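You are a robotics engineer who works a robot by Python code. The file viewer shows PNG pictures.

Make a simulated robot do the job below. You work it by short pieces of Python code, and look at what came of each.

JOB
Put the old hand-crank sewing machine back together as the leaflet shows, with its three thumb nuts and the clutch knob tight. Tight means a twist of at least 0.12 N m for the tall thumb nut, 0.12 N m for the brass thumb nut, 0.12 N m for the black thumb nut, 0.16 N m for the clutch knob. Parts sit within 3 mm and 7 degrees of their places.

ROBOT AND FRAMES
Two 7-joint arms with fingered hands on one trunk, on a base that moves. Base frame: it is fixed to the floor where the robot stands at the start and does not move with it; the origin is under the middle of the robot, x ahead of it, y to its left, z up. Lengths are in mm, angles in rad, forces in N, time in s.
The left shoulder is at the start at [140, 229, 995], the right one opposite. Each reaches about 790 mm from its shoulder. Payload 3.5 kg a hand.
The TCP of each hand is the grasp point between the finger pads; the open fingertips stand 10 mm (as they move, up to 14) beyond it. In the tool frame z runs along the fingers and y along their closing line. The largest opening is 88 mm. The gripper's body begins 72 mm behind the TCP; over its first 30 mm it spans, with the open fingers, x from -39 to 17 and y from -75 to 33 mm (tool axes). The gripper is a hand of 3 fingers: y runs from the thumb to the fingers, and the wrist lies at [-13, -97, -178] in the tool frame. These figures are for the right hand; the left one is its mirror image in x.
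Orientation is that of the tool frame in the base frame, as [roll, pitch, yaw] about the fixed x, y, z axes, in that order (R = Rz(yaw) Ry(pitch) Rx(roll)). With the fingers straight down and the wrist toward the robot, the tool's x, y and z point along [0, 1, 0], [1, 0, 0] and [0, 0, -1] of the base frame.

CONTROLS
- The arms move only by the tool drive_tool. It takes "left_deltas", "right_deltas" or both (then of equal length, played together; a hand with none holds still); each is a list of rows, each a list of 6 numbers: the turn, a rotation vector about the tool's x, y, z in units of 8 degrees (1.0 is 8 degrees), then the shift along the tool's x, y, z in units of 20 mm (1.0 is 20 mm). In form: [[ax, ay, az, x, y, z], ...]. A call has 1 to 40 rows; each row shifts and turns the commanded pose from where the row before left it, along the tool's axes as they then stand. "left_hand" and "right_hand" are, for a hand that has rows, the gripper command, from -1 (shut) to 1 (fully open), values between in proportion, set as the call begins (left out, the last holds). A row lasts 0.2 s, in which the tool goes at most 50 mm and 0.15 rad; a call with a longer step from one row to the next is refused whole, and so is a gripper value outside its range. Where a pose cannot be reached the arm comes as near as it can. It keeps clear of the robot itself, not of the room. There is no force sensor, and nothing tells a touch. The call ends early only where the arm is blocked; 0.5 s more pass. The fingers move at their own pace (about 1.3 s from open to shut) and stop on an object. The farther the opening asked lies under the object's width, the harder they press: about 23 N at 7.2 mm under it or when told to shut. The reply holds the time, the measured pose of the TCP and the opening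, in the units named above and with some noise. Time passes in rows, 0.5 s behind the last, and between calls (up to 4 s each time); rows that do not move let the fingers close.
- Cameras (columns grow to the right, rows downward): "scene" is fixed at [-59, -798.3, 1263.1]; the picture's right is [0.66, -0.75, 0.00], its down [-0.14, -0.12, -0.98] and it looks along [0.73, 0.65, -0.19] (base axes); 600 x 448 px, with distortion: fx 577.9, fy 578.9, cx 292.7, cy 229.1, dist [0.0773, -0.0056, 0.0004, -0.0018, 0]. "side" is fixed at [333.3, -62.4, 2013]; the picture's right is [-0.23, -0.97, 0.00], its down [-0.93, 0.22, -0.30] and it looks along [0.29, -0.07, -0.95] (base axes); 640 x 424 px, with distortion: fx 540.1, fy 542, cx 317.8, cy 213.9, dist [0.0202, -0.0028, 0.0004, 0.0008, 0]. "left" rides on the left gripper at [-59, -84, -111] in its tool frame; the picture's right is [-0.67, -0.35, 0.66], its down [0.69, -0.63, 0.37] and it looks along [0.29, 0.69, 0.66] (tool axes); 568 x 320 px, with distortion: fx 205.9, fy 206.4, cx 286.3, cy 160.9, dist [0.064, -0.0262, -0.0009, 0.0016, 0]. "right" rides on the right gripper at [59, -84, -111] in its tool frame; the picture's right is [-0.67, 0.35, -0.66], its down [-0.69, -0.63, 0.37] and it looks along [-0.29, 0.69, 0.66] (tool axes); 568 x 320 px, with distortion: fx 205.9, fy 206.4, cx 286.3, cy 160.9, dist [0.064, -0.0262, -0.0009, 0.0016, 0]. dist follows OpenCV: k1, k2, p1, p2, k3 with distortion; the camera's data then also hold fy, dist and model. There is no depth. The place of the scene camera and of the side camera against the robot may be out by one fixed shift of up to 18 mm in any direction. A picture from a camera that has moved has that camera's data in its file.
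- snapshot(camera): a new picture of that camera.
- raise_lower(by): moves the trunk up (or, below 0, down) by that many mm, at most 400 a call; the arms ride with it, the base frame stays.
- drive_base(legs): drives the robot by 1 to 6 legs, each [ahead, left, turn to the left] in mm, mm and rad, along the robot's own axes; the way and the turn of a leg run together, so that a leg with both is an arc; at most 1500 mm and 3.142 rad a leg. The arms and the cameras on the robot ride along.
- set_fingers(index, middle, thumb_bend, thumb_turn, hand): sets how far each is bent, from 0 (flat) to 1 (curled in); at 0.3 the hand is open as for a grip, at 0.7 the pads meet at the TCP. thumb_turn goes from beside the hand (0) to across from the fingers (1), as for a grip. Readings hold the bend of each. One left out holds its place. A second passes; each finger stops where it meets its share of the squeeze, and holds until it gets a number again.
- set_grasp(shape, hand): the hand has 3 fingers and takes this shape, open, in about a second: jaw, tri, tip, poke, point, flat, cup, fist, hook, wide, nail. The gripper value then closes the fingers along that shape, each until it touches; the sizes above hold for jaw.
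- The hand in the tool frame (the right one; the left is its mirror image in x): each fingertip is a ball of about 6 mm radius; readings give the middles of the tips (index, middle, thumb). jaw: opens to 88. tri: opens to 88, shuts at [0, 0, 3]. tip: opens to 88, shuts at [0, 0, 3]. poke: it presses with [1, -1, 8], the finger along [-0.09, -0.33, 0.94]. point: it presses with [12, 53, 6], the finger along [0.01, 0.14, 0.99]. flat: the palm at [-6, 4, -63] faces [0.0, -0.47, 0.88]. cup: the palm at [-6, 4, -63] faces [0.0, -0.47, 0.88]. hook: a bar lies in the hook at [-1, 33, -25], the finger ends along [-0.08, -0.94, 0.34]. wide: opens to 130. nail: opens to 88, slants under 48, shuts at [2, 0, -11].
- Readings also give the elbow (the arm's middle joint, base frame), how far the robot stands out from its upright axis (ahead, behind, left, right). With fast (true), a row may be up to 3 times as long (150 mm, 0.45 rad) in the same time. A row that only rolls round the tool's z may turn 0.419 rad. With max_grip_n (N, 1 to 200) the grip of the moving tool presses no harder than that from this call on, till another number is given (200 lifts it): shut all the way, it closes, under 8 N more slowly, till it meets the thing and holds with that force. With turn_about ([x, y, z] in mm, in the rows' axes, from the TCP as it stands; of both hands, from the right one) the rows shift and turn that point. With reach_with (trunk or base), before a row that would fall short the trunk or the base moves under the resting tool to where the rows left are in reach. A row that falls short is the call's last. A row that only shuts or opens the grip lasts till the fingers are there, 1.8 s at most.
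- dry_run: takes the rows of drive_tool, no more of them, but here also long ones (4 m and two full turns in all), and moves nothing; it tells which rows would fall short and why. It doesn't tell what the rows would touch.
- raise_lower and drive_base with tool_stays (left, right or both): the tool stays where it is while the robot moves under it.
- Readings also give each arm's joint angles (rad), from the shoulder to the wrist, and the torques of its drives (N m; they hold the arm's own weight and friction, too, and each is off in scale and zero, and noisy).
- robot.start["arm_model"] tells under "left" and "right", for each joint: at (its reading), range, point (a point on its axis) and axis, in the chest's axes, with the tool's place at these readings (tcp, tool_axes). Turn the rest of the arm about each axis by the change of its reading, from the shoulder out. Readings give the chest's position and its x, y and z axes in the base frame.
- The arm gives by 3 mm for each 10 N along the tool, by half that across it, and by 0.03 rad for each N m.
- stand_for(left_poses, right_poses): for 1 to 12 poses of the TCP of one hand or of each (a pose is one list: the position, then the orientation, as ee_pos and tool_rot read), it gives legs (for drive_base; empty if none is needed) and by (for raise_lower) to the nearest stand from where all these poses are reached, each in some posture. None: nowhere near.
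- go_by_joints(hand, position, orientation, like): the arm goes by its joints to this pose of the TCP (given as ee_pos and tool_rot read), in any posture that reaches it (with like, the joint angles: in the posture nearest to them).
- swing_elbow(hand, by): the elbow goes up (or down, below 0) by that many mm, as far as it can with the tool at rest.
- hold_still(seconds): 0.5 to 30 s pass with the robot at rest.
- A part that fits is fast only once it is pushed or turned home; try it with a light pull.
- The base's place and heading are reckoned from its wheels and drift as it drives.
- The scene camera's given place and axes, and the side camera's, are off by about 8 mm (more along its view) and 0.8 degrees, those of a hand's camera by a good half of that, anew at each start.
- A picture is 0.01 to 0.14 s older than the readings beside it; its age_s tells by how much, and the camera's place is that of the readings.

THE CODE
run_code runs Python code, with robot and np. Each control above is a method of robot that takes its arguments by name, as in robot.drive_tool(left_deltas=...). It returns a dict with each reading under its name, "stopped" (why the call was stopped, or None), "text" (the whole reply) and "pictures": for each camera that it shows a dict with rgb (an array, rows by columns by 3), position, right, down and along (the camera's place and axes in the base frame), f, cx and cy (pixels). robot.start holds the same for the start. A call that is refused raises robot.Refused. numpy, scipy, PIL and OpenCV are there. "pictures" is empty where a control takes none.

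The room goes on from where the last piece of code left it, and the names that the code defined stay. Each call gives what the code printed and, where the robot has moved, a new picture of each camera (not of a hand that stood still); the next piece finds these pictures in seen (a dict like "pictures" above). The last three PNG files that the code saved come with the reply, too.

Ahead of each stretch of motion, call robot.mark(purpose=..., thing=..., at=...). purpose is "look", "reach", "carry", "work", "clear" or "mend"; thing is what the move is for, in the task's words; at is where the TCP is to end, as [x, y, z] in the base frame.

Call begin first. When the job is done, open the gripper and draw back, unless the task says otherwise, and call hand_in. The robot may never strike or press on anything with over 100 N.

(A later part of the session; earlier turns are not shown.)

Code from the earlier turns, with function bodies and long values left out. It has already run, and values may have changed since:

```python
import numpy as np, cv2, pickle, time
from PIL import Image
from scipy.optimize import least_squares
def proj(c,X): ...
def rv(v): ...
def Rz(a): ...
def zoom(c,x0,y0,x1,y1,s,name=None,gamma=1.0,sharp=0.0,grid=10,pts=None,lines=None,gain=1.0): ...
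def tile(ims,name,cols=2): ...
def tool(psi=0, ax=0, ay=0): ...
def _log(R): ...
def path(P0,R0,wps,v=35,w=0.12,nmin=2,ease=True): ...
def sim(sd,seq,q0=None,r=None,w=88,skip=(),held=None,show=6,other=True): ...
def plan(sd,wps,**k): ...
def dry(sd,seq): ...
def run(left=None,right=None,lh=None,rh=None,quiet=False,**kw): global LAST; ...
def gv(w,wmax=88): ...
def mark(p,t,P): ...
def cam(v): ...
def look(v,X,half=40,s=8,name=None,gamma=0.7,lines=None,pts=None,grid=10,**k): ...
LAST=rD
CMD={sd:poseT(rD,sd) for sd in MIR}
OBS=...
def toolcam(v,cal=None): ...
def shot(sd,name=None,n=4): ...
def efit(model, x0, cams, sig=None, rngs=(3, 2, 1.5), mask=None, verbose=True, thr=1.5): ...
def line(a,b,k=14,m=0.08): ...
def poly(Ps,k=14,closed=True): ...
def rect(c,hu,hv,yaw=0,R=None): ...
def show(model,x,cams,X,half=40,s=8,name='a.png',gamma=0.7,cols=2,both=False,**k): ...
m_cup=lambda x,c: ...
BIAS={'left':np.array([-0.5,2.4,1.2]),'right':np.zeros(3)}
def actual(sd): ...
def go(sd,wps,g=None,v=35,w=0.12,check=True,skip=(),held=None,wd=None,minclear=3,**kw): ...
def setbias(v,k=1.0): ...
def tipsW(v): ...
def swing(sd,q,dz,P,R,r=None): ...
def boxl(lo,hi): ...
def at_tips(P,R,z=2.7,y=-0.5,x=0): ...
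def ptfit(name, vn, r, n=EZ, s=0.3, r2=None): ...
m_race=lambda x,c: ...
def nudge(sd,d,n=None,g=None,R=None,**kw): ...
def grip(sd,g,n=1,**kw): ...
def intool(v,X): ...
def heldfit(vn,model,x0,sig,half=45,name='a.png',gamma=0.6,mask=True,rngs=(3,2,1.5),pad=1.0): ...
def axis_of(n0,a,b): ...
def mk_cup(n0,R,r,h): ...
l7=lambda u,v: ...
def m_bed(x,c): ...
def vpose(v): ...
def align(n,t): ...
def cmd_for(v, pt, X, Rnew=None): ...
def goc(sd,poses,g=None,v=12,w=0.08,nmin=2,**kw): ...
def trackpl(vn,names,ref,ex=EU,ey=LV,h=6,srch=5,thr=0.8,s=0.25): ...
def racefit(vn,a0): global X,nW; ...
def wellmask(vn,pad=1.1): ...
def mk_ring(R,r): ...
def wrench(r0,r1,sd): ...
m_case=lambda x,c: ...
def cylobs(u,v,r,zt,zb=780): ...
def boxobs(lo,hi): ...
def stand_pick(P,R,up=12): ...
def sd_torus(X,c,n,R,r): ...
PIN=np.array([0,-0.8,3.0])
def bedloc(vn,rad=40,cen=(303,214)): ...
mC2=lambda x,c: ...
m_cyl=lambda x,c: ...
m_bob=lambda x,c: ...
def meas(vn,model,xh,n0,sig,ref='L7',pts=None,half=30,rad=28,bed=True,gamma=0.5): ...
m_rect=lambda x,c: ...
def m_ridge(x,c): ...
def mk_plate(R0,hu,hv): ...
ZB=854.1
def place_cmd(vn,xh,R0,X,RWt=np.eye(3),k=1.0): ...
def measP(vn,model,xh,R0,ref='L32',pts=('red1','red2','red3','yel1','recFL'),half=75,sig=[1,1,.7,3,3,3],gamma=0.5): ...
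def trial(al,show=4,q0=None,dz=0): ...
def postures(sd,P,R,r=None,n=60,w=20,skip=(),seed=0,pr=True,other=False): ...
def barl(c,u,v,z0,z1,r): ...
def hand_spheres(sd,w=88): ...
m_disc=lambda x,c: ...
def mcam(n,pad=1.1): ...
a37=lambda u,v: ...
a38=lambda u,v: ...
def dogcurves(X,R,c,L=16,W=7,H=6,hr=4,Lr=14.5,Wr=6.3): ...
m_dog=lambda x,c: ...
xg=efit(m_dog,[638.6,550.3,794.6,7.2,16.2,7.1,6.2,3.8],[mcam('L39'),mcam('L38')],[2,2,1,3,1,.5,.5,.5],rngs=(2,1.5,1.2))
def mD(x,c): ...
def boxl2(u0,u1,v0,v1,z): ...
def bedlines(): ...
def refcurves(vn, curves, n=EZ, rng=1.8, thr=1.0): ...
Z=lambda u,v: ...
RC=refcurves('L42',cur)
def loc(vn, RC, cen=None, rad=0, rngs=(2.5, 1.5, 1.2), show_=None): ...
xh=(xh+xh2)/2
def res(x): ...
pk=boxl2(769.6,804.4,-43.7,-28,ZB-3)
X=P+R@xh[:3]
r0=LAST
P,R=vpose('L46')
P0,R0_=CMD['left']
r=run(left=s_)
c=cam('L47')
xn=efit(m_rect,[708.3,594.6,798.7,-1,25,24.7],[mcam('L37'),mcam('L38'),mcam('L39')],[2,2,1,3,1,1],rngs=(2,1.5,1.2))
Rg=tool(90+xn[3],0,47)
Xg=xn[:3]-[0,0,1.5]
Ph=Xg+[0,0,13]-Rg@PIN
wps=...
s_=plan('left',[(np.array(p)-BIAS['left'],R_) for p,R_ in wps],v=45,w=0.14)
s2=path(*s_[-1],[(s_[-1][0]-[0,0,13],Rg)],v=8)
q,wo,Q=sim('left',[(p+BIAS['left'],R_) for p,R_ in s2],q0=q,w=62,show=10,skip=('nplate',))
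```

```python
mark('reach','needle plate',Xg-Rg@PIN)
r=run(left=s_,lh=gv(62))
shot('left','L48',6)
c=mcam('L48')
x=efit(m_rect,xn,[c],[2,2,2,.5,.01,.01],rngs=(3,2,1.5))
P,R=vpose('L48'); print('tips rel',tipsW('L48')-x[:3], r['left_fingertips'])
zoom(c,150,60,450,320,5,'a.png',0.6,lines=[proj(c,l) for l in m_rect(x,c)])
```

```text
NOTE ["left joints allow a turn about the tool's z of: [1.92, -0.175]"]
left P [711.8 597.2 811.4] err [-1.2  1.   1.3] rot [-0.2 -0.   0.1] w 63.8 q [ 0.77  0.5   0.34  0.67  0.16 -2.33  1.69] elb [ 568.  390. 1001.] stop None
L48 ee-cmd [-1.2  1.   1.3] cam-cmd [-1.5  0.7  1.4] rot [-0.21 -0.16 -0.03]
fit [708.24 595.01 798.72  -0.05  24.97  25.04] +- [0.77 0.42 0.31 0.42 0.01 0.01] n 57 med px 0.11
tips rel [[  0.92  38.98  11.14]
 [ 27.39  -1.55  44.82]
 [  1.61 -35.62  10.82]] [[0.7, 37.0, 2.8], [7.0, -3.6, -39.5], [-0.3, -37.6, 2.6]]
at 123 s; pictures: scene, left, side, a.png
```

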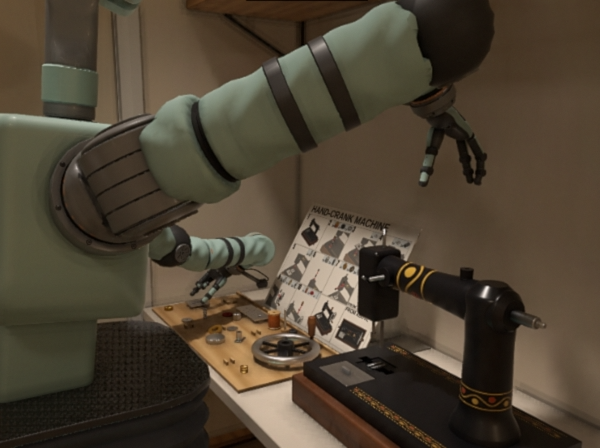

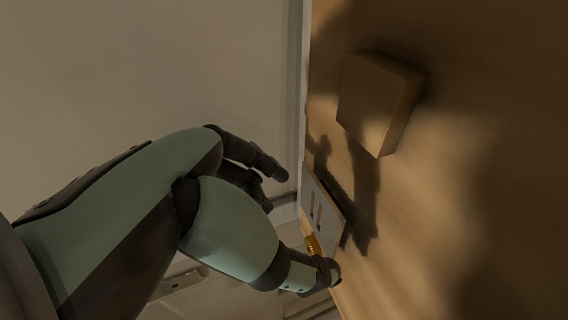

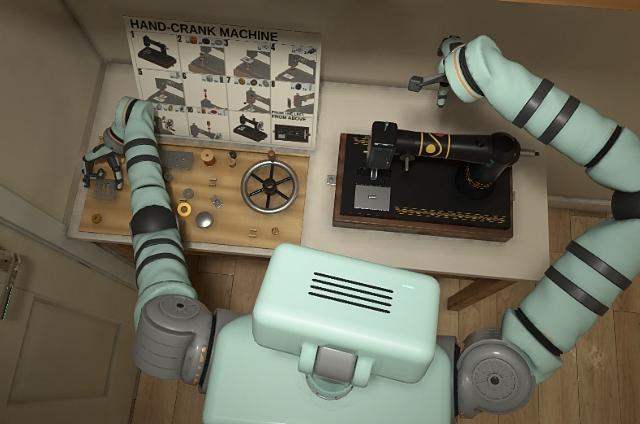

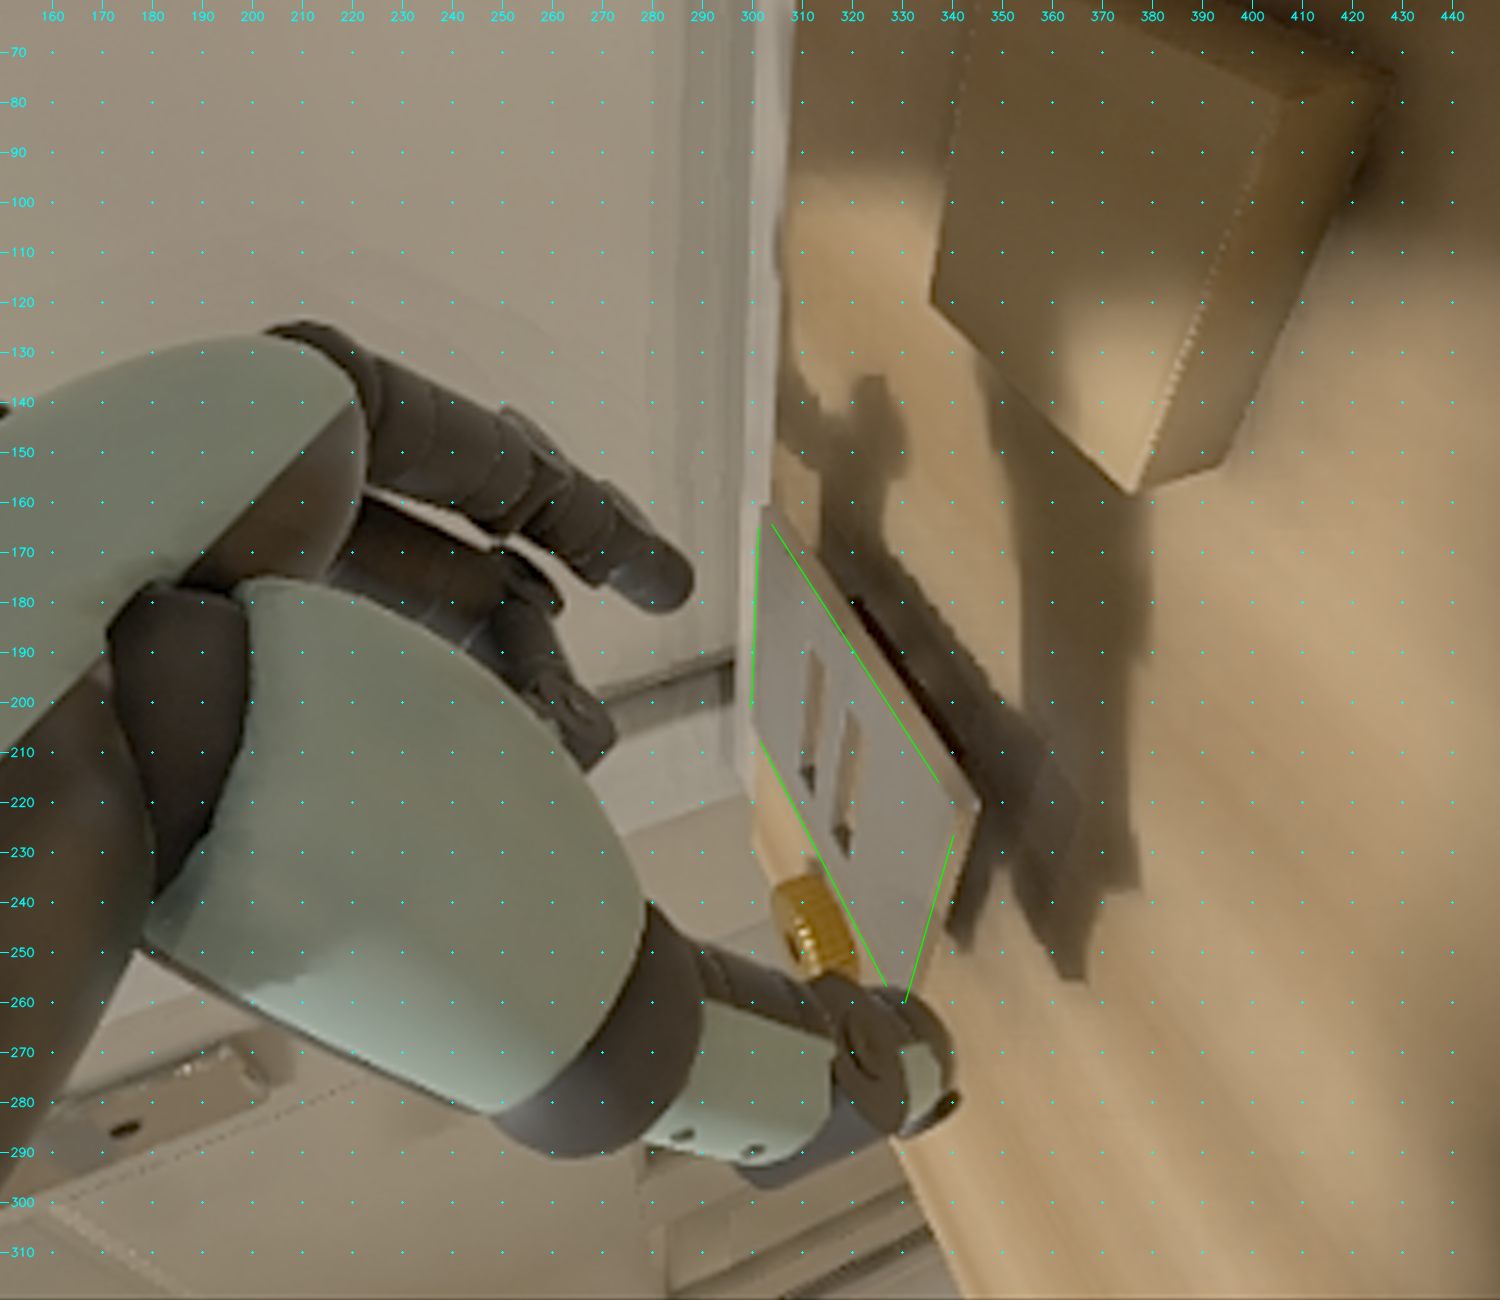

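```python
r=nudge('left',[-0.8,-1.5,-12.3],3)
shot('left','L49',6)
c=mcam('L49')
x=efit(m_rect,xn,[c],[2,2,2,.5,.01,.01],rngs=(3,2,1.5))
print('tips rel',tipsW('L49')-x[:3], r['left_fingertips'])
zoom(c,230,130,380,310,6,'a.png',0.6,lines=[proj(c,l) for l in m_rect(x,c)])
```

```text
NOTE ["left joints allow a turn about the tool's z of: [1.92, 0.0]"]
left P [711.8 595.1 800.6] err [-0.3  0.4  2.8] rot [-0.2 -0.   0.1] w 63.8 q [ 0.77  0.5   0.32  0.62  0.15 -2.29  1.7 ] elb [ 571.  392. 1003.] stop None
L49 ee-cmd [-0.3  0.4  2.8] cam-cmd [-2.1 -0.4  3.4] rot [-0.16 -0.05 -0.09]
fit [709.07 594.64 799.26  -0.13  24.97  25.04] +- [1.03 0.57 0.32 0.46 0.01 0.01] n 45 med px 0.10
tips rel [[ -0.52  37.03   0.09]
 [ 25.97  -3.55  33.68]
 [  0.1  -37.58  -0.3 ]] [[0.7, 37.0, 2.8], [7.0, -3.6, -39.5], [-0.3, -37.6, 2.6]]
at 124 s; pictures: scene, left, side, a.png
```

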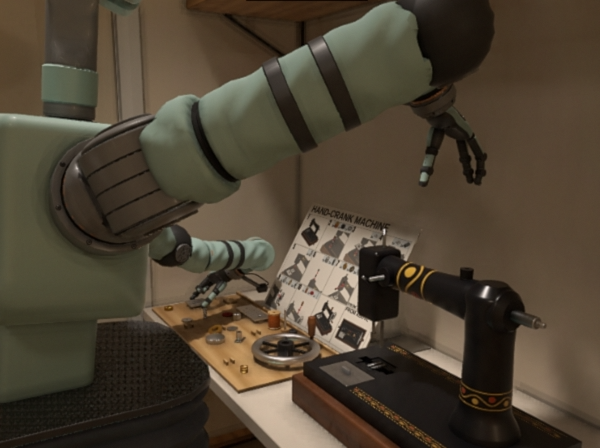

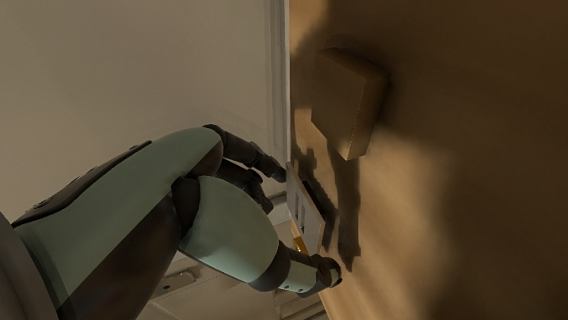

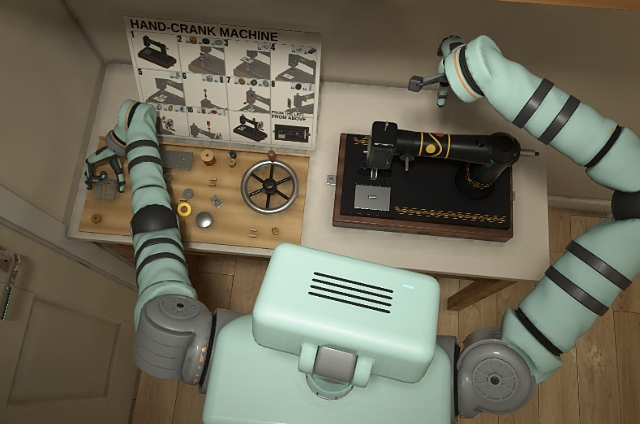

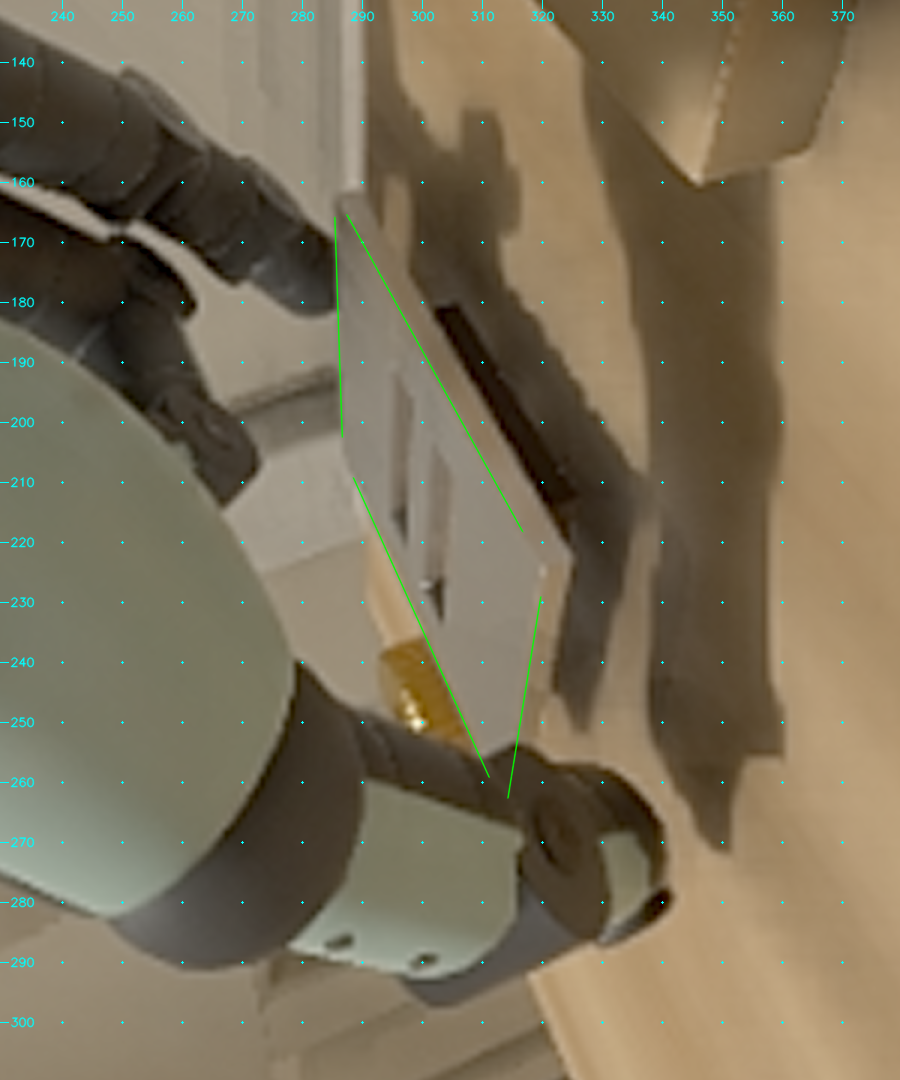

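```python
P0,R0_=CMD['left']
r=run(left=[(P0+[0,0,-1.2],R0_)]*4,lh=-1,max_grip_n=10)
shot('left','L50',6); OBS.pop('nplate',None)
P,R=vpose('L50'); R0n=R.T@Rz(0); mN=mk_plate(R0n,25,25)
xh=heldfit('L50',mN,np.r_[R.T@(xn[:3]-P),0,0,0],[1.5,1.5,1.5,2,2,2],half=65,rngs=(3,2,1.5))
print((np.array(r['left_fingertips'])-xh[:3])@R0n, r['left_fingertips'])
```

```text
NOTE ["left joints allow a turn about the tool's z of: [1.92, 0.0]"]
left P [709.7 592.9 798.7] err [-2.4 -1.8  2.1] rot [-0.2 -0.   0.1] w 45.0 q [ 0.77  0.5   0.32  0.62  0.15 -2.28  1.7 ] elb [ 571.  392. 1003.] stop None
L50 ee-cmd [-2.4 -1.8  2.1] cam-cmd [-1.9 -1.1  1.9] rot [-0.18 -0.03 -0.1 ]
fit [ 1.49  1.34  1.53  1.37  0.14 -0.56] +- [0.67 1.   1.24 1.58 0.44 0.98] n 33 med px 0.10
[[ -0.27  25.26  -2.31]
 [ 28.    -5.62  32.48]
 [ -0.14 -32.44  -1.71]] [[0.1, 26.6, 3.3], [6.1, -4.3, -41.1], [0.2, -31.1, 2.8]]
at 125 s; pictures: scene, left, side, a.png
```

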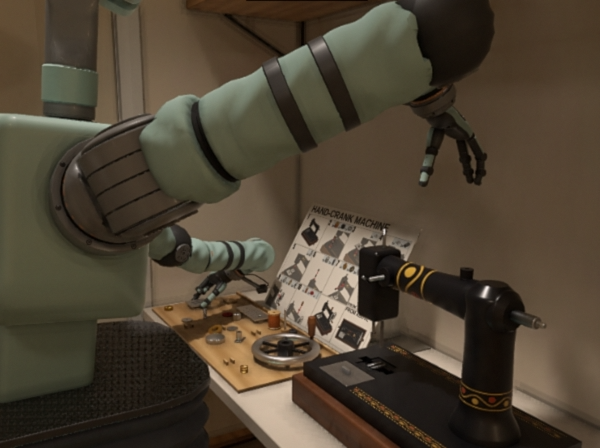

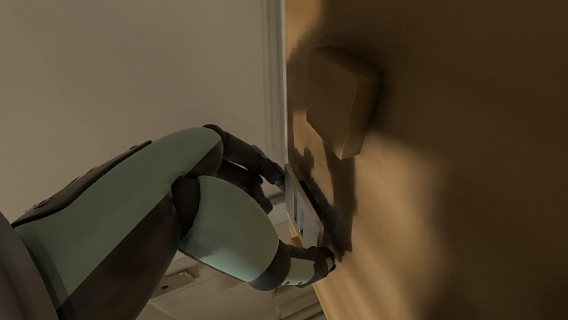

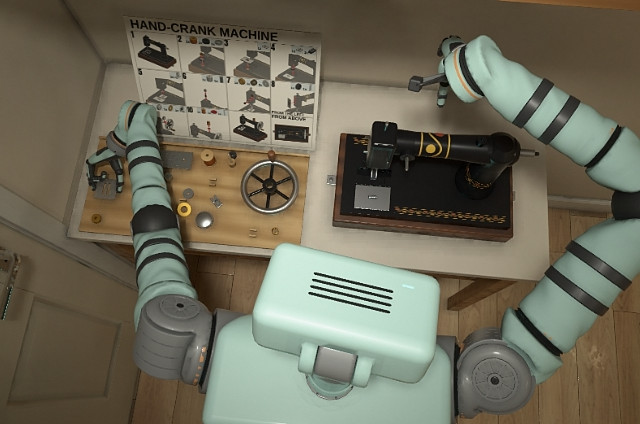

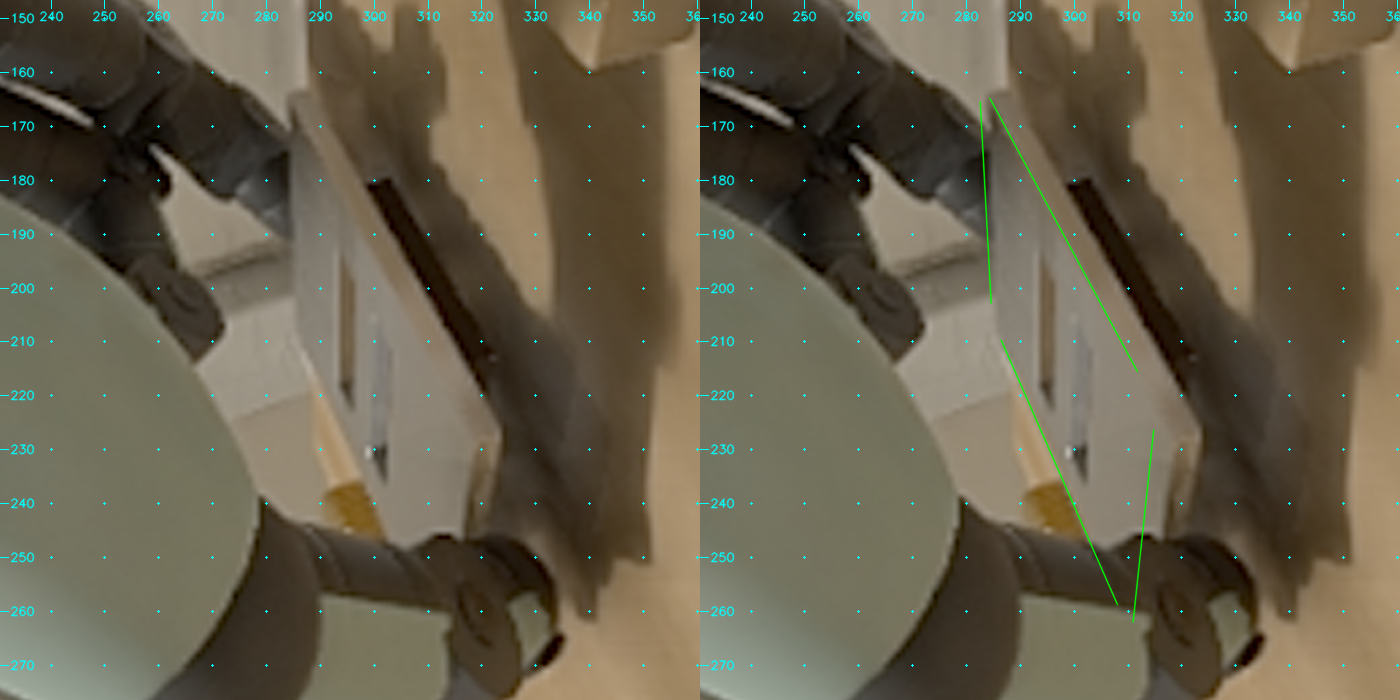

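```python
def mk_slab(R0,hu,hv,t):
    def m(x,c):
        R=rv(np.radians(x[3:6]))@R0; e=(c['position']-x[:3])@R; su,sv=np.sign(e[0]),np.sign(e[1]); P=lambda a,b,h:x[:3]+R@np.array([a,b,h])
        return poly(rect(x[:3],hu,hv,R=R),16)+[line(P(su*hu,-hv,-t),P(su*hu,hv,-t),16),line(P(-hu,sv*hv,-t),P(hu,sv*hv,-t),16)]
    return m
mN=mk_slab(R0n,25,25,3)
xh=heldfit('L50',mN,np.r_[0.3+1.5*R0n[0,2],-2.2,3+1.5*R0n[2,2],0,0,0],[1.5,1.0,1.5,2,2,2],half=65,rngs=(2.5,1.5,1.2))
print((np.array(r['left_fingertips'])-xh[:3])@R0n)
heldN=np.array([[*(xh[:3]+R0n@np.array([a,b,-1.5])),1.5] for a in (-24,-12,0,12,24) for b in (-24,-12,0,12,24)])
Rp=tool(-90,0,47); Ph=np.array([783,-35.8,862.5])-Rp@xh[:3]
BIAS['left']=np.array([-2,1.5,3.5])
P0=CMD['left'][0]
wps=[(P0+BIAS['left']+[-3,-2,35],tool(88,0,45)),([680,460,895],tool(40,0,35)),([690,280,910],tool(-30,0,35)),([720,80,902],tool(-85,0,46)),([755,-28,879],Rp),(Ph,Rp)]
s_=plan('left',[(np.array(p)-BIAS['left'],R_) for p,R_ in wps],v=40,w=0.13)
q,wo,Q=sim('left',[(p+BIAS['left'],R_) for p,R_ in s_],w=47,held=heldN,show=10); dry('left',s_); print(np.array([p for p,_ in s_[:4]])-P0)
```

```text
fit [ 1.62 -1.64  1.65  0.24  0.06 -0.15] +- [0.54 0.66 1.01 0.78 0.37 0.62] n 53 med px 0.08
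[[ -0.09  28.23  -2.33]
 [ 28.18  -2.65  32.46]
 [  0.04 -29.47  -1.73]]
left 30 rows ikerr 0.3 q [ 0.58  0.22 -0.8   1.77  0.53 -1.09 -0.43] elbow [515. 299. 928.] | tips/bed -0@29, fingers/bed 3@29, held/bed 5@29, fingers/bars 8@29, palm/head 12@29, held/bars 12@28, held/slideknob 16@28, upper/chest 16@0, tips/plinth 22@29, fingers/head 22@29
dry: every row is in reach
[[ -1.79  -0.9   24.49]
 [ -5.6   -6.16  45.54]
 [-10.44 -19.42  59.39]
 [-15.78 -38.95  70.58]]
at 125 s; pictures: scene, side, a.png
```

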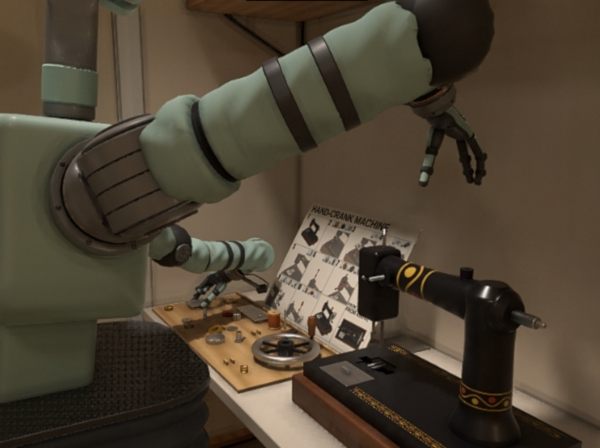

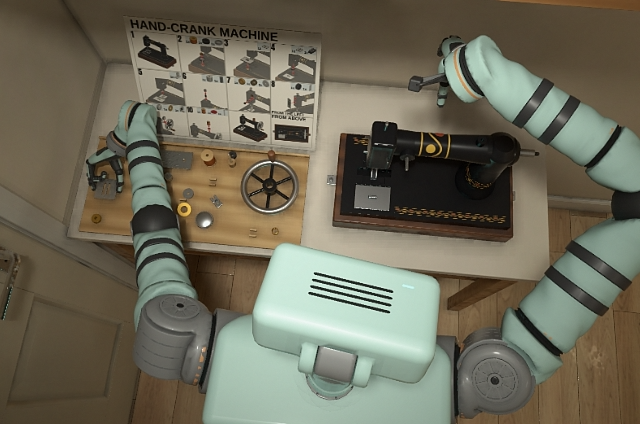

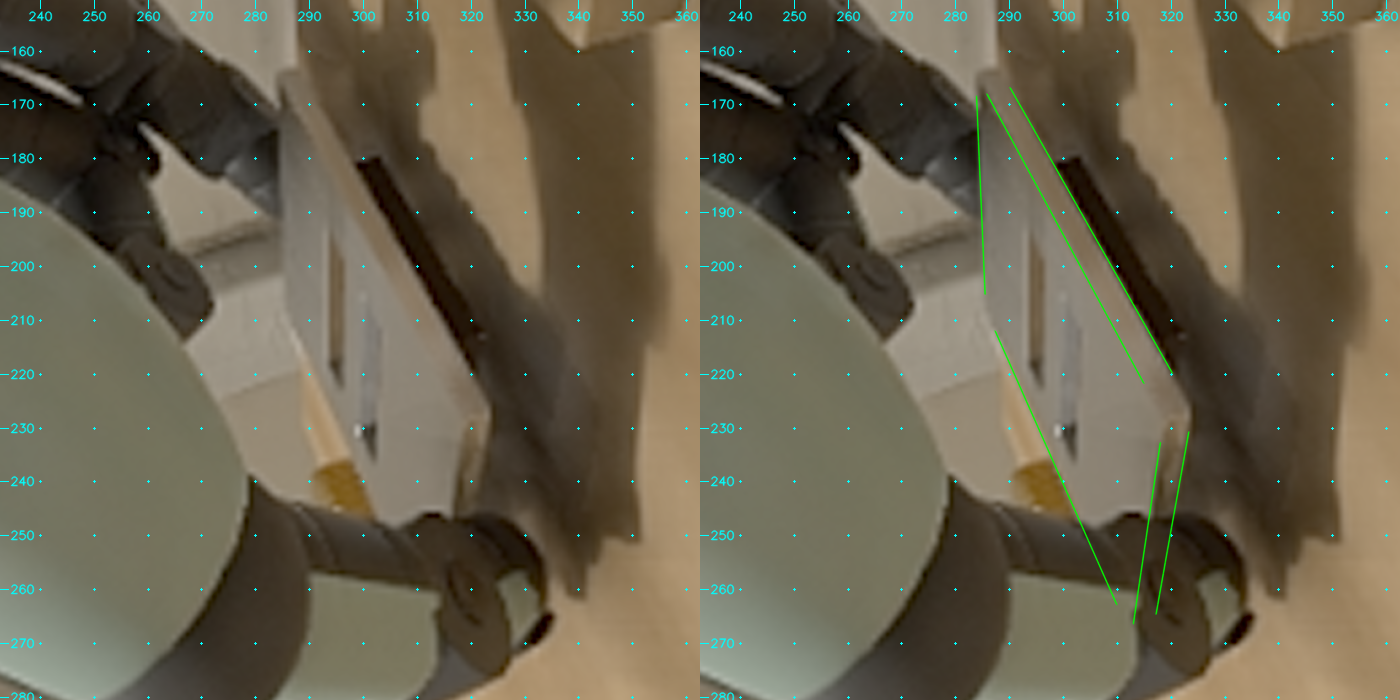

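```python
mark('carry','needle plate',[785,-36,856])
Ph=np.array([784,-35.8,865.5])-Rp@xh[:3]; wps[-1]=(Ph,Rp)
R0_=CMD['left'][1]
s1=[(P0+[0,0,6],R0_)]
s_=s1+path(*s1[-1],[(np.array(p)-BIAS['left'],R_) for p,R_ in wps],v=40,w=0.13)
q,wo,Q=sim('left',[(p+BIAS['left'],R_) for p,R_ in s_],w=47,held=heldN,show=6); 
if 'every row' in dry('left',s_):
    r=run(left=s_)
    shot('left','L51',6); loc('L51',RC[:4],show_=(230,20,430,290,5,'b.png',0.45))
    xh=heldfit('L51',mN,xh,[1,1,1,2,3,2],half=65,rngs=(2.5,1.5,1.2),gamma=0.5)
    P,R=vpose('L51'); print(P+R@xh[:3],np.degrees(_log(R@rv(np.radians(xh[3:6]))@R0n@Rz(180))))
```

```text
left 30 rows ikerr 0.3 q [ 0.59  0.22 -0.79  1.77  0.53 -1.1  -0.43] elbow [516. 298. 928.] | tips/bed 3@29, fingers/bars 5@29, fingers/bed 6@29, held/bed 8@29, palm/head 10@29, tips/table 10@0
dry: every row is in reach
NOTE ["left joints allow a turn about the tool's z of: [4.887, -1.047]"]
left P [782.8 -40.1 867. ] err [-0.9 -1.2  5.1] rot [ 0.1 -0.2  0.4] w 42.9 q [ 0.81  0.4  -1.06  1.79  0.48 -1.03 -0.06] elb [574. 330. 977.] stop None
L51 ee-cmd [-0.9 -1.2  5.1] cam-cmd [-0.7  1.7  4.1] rot [ 0.09 -0.17  0.38]
fit [0.21 0.37 0.9 ] +- [0.13 0.14 0.12] n 84 med px 0.07
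fit [ 2.13 -2.01  1.89  2.38  3.47 -0.92] +- [0.45 0.63 0.79 0.99 0.51 0.67] n 51 med px 0.20
[785.48 -37.04 865.92] [ 0.87 -3.68  2.92]
at 132 s; pictures: scene, left, side, b.png, a.png
```

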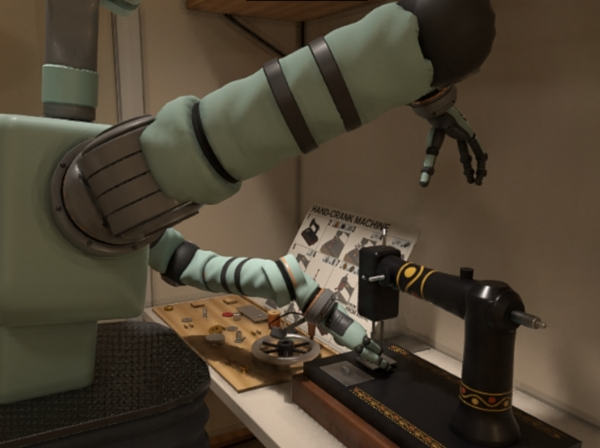

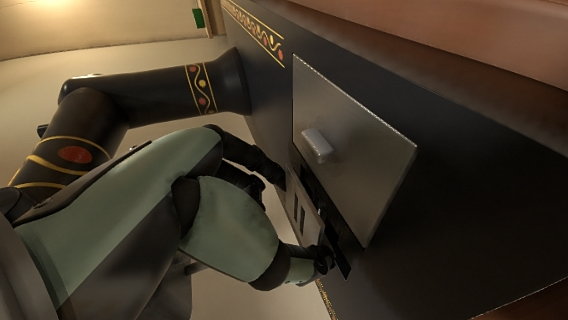

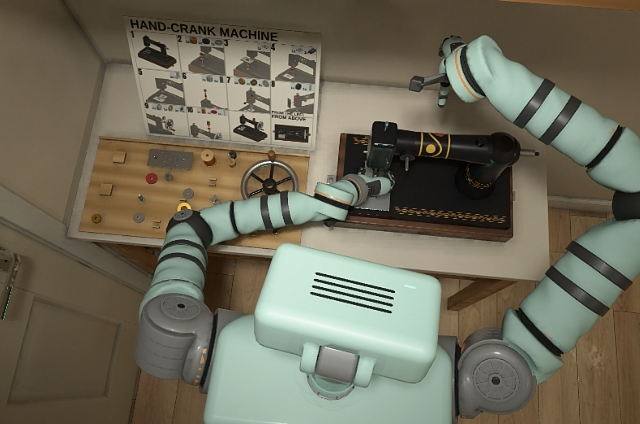

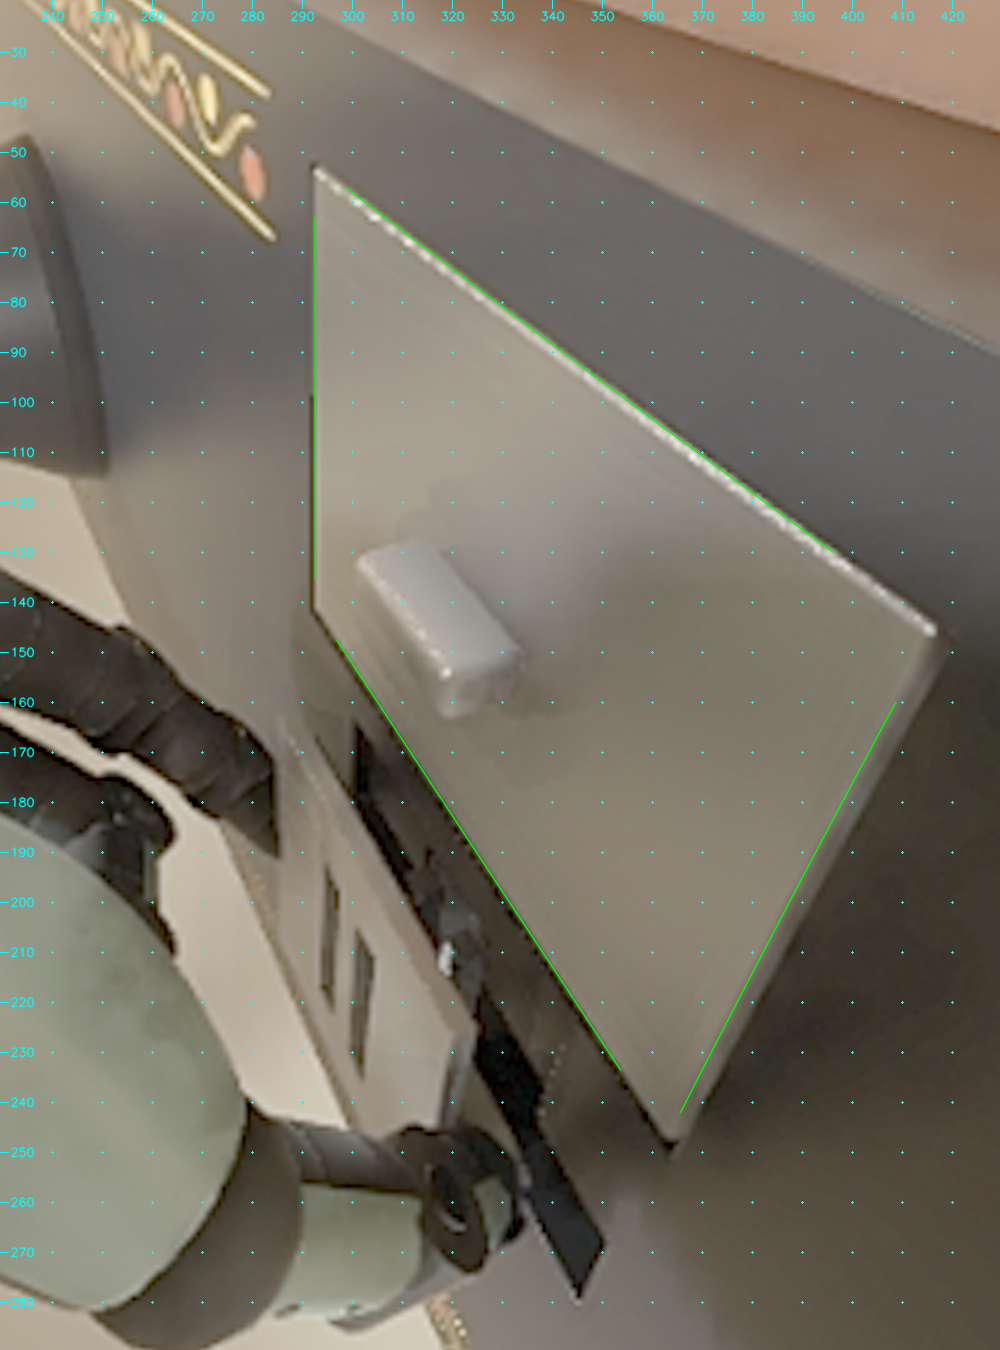

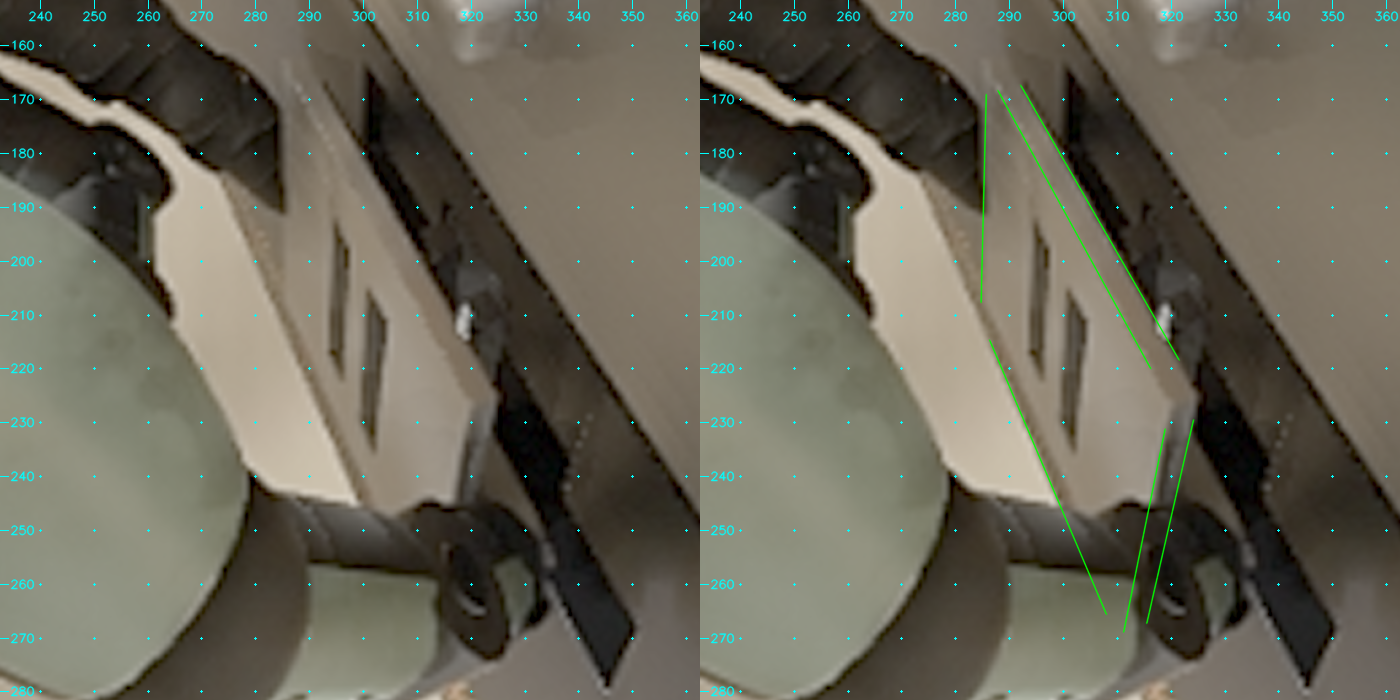

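```python
m_sl=lambda x,c:sum([poly(rect(np.array(xn[:3])+[x[3],x[4]+s*x[0],0],x[1],x[2]),10) for s in (1,-1)],[])
xs=efit(m_sl,[4.3,15,2.5,0,0],[mcam('L37')],[1,1,1,1,1],rngs=(2,1.5,1.2))
tile([look('L37',xn[:3],40,9,None,0.6,m_sl(xs,None)),zoom(toolcam('L50'),275,155,335,255,9,None,0.6),zoom(toolcam('L51'),275,155,335,255,9,None,0.45)],'a.png',3) if False else None
Image.fromarray(np.hstack([zoom(toolcam('L50'),275,155,335,255,12,None,0.6,sharp=1),zoom(toolcam('L51'),275,155,335,255,12,None,0.45,sharp=1)])).save('a.png')
look('L37',xn[:3],40,9,'b.png',0.6,m_sl(xs,None));
```

```text
fit [ 5.14 14.63  2.76 -0.1  -0.16] +- [0.13 0.13 0.13 0.13 0.13] n 80 med px 0.17
at 132 s; pictures: a.png, b.png
```

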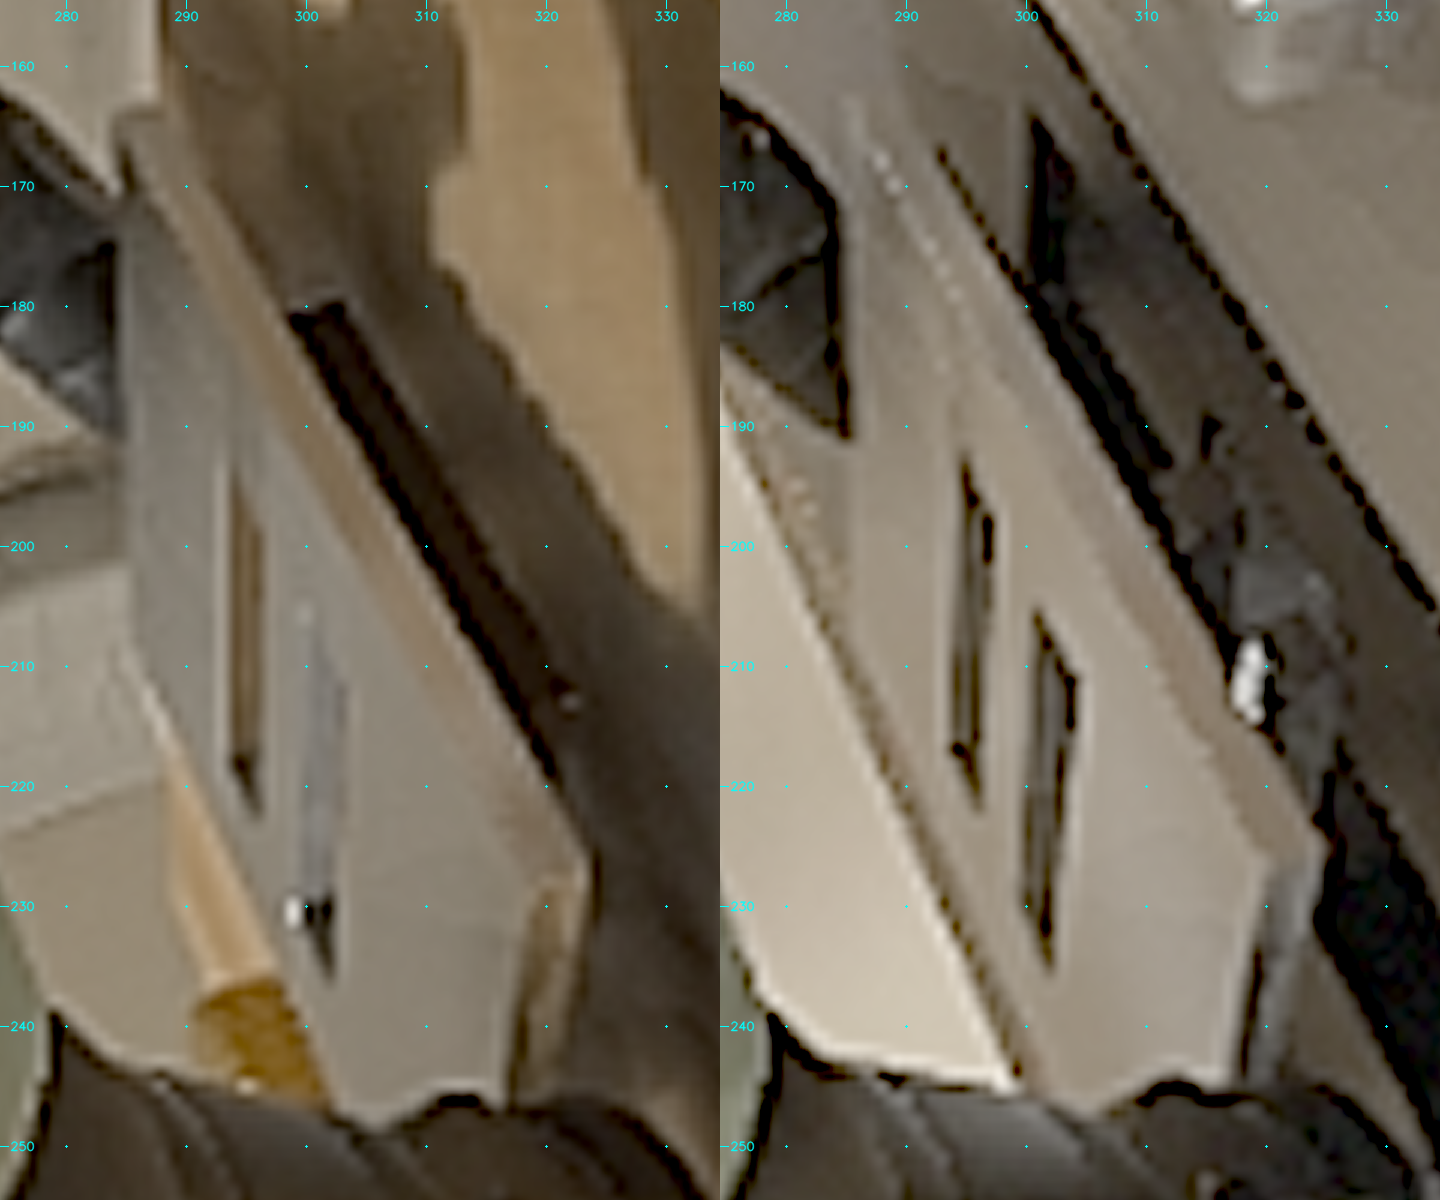

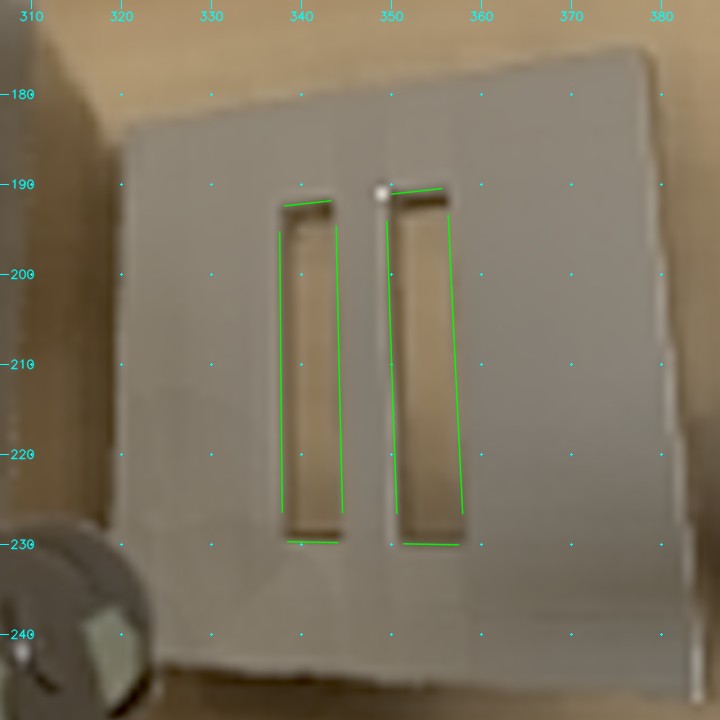

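```python
def pnp(c,obs,x0,R0,sig,s=0.4):
    x0=np.array(x0,float)
    def res(x):
        R=rv(np.radians(x[3:6]))@R0
        return np.r_[np.concatenate([(proj(c,x[:3]+R@np.array(p,float))-uv)/s for p,uv in obs]),(x-x0)/np.array(sig)]
    o=least_squares(res,x0,loss='soft_l1'); print('pnp',o.x,'+-',np.sqrt(np.diag(np.linalg.inv(o.jac.T@o.jac))),'rms px %.2f'%(s*np.sqrt((o.fun[:-6]**2).mean()))); return o.x
o50=[((25,-25,0),(318.8,228.0)),((25,-25,-3),(324.0,226.0)),((25,25,0),(284.2,164.0)),((25,25,-3),(287.8,163)),((-25,25,0),(285.7,208.3)),((-14.6,2.38,0),(296.2,223.0)),((14.6,2.38,0),(296.5,198)),((-14.6,-7.9,0),(302.2,236.7)),((14.6,-7.9,0),(303.3,211.7))]
o51=[((25,-25,0),(320.0,226.8)),((25,-25,-3),(325.0,225.0)),((25,25,0),(285.3,162.8)),((-25,25,0),(285.5,207.5)),((-14.6,2.38,0),(296.2,222.5)),((14.6,2.38,0),(297.4,197.5)),((14.6,7.9,0),(294.8,191.7)),((-14.6,-7.9,0),(302.2,236.2)),((14.6,-7.9,0),(304.4,211.0)),((14.6,-2.38,0),(300.8,204.6))]
x50=pnp(toolcam('L50'),o50,[1.5,-1.8,1.7,0,0,0],R0n,[1,1,1,2,2,2])
x51=pnp(toolcam('L51'),o51,x50,R0n,[.7,.7,.7,2,2,2])
P,R=vpose('L51'); print(P+R@x51[:3],np.degrees(_log(R@rv(np.radians(x51[3:6]))@R0n@Rz(180))))
print(LAST['left_fingertips'])
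```

```text
pnp [ 1.7  -1.08  2.09  0.14  0.11 -0.14] +- [0.3  0.38 0.55 0.37 0.34 0.29] rms px 0.41
pnp [ 1.22 -0.83  2.19  0.36  1.33  0.28] +- [0.25 0.31 0.44 0.35 0.34 0.28] rms px 0.32
[785.1  -38.23 865.05] [ 0.36 -1.54  0.63]
[[0.3, 25.2, 2.6], [7.2, -1.4, -49.9], [0.2, -31.1, 2.8]]
at 132 s; pictures: none, as the robot has not moved
```

```python
xh=x51.copy(); xh[1]=-1.05
CN=np.array([787.0,-35.9,0])
pc=place_cmd('L51',xh,R0n,CN+[0,0,859.6],Rz(180))
r0=LAST; r=goc('left',[pc],v=4,nmin=3)
shot('left','L52',6); print(wrench(r0,r,'left'))
loc('L52',RC[:4])
P,R=vpose('L52'); print(P+R@xh[:3],np.degrees(_log(R@rv(np.radians(xh[3:6]))@R0n@Rz(180))))
tc=toolcam('L52'); c=cam('L52')
L=[proj(tc,l) for l in mN(xh,tc)]+[(proj(c,boxl2(761.4,812.7,-61.5,-10.2,ZB)),(255,0,0))]
Image.fromarray(np.hstack([zoom(tc,275,155,345,290,9,None,0.45,sharp=1),zoom(tc,275,155,345,290,9,None,0.45,lines=L)])).save('a.png')
```

```text
NOTE ["left joints allow a turn about the tool's z of: [4.887, -1.047]"]
left P [784.7 -36.7 859.3] err [-0.9  0.1  2.7] rot [ 0.1 -0.1  0.1] w 42.9 q [ 0.82  0.42 -1.06  1.78  0.53 -1.   -0.08] elb [574. 336. 980.] stop None
L52 ee-cmd [-0.9  0.1  2.7] cam-cmd [-0.7  0.8  2. ] rot [ 0.12 -0.08  0.14]
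[-1.33  1.35  0.93]
fit [ 0.88 -0.1  -0.62] +- [0.13 0.15 0.13] n 84 med px 0.07
[786.37 -35.22 858.87] [ 0.02  0.09 -0.25]
at 133 s; pictures: scene, left, side, a.png
```

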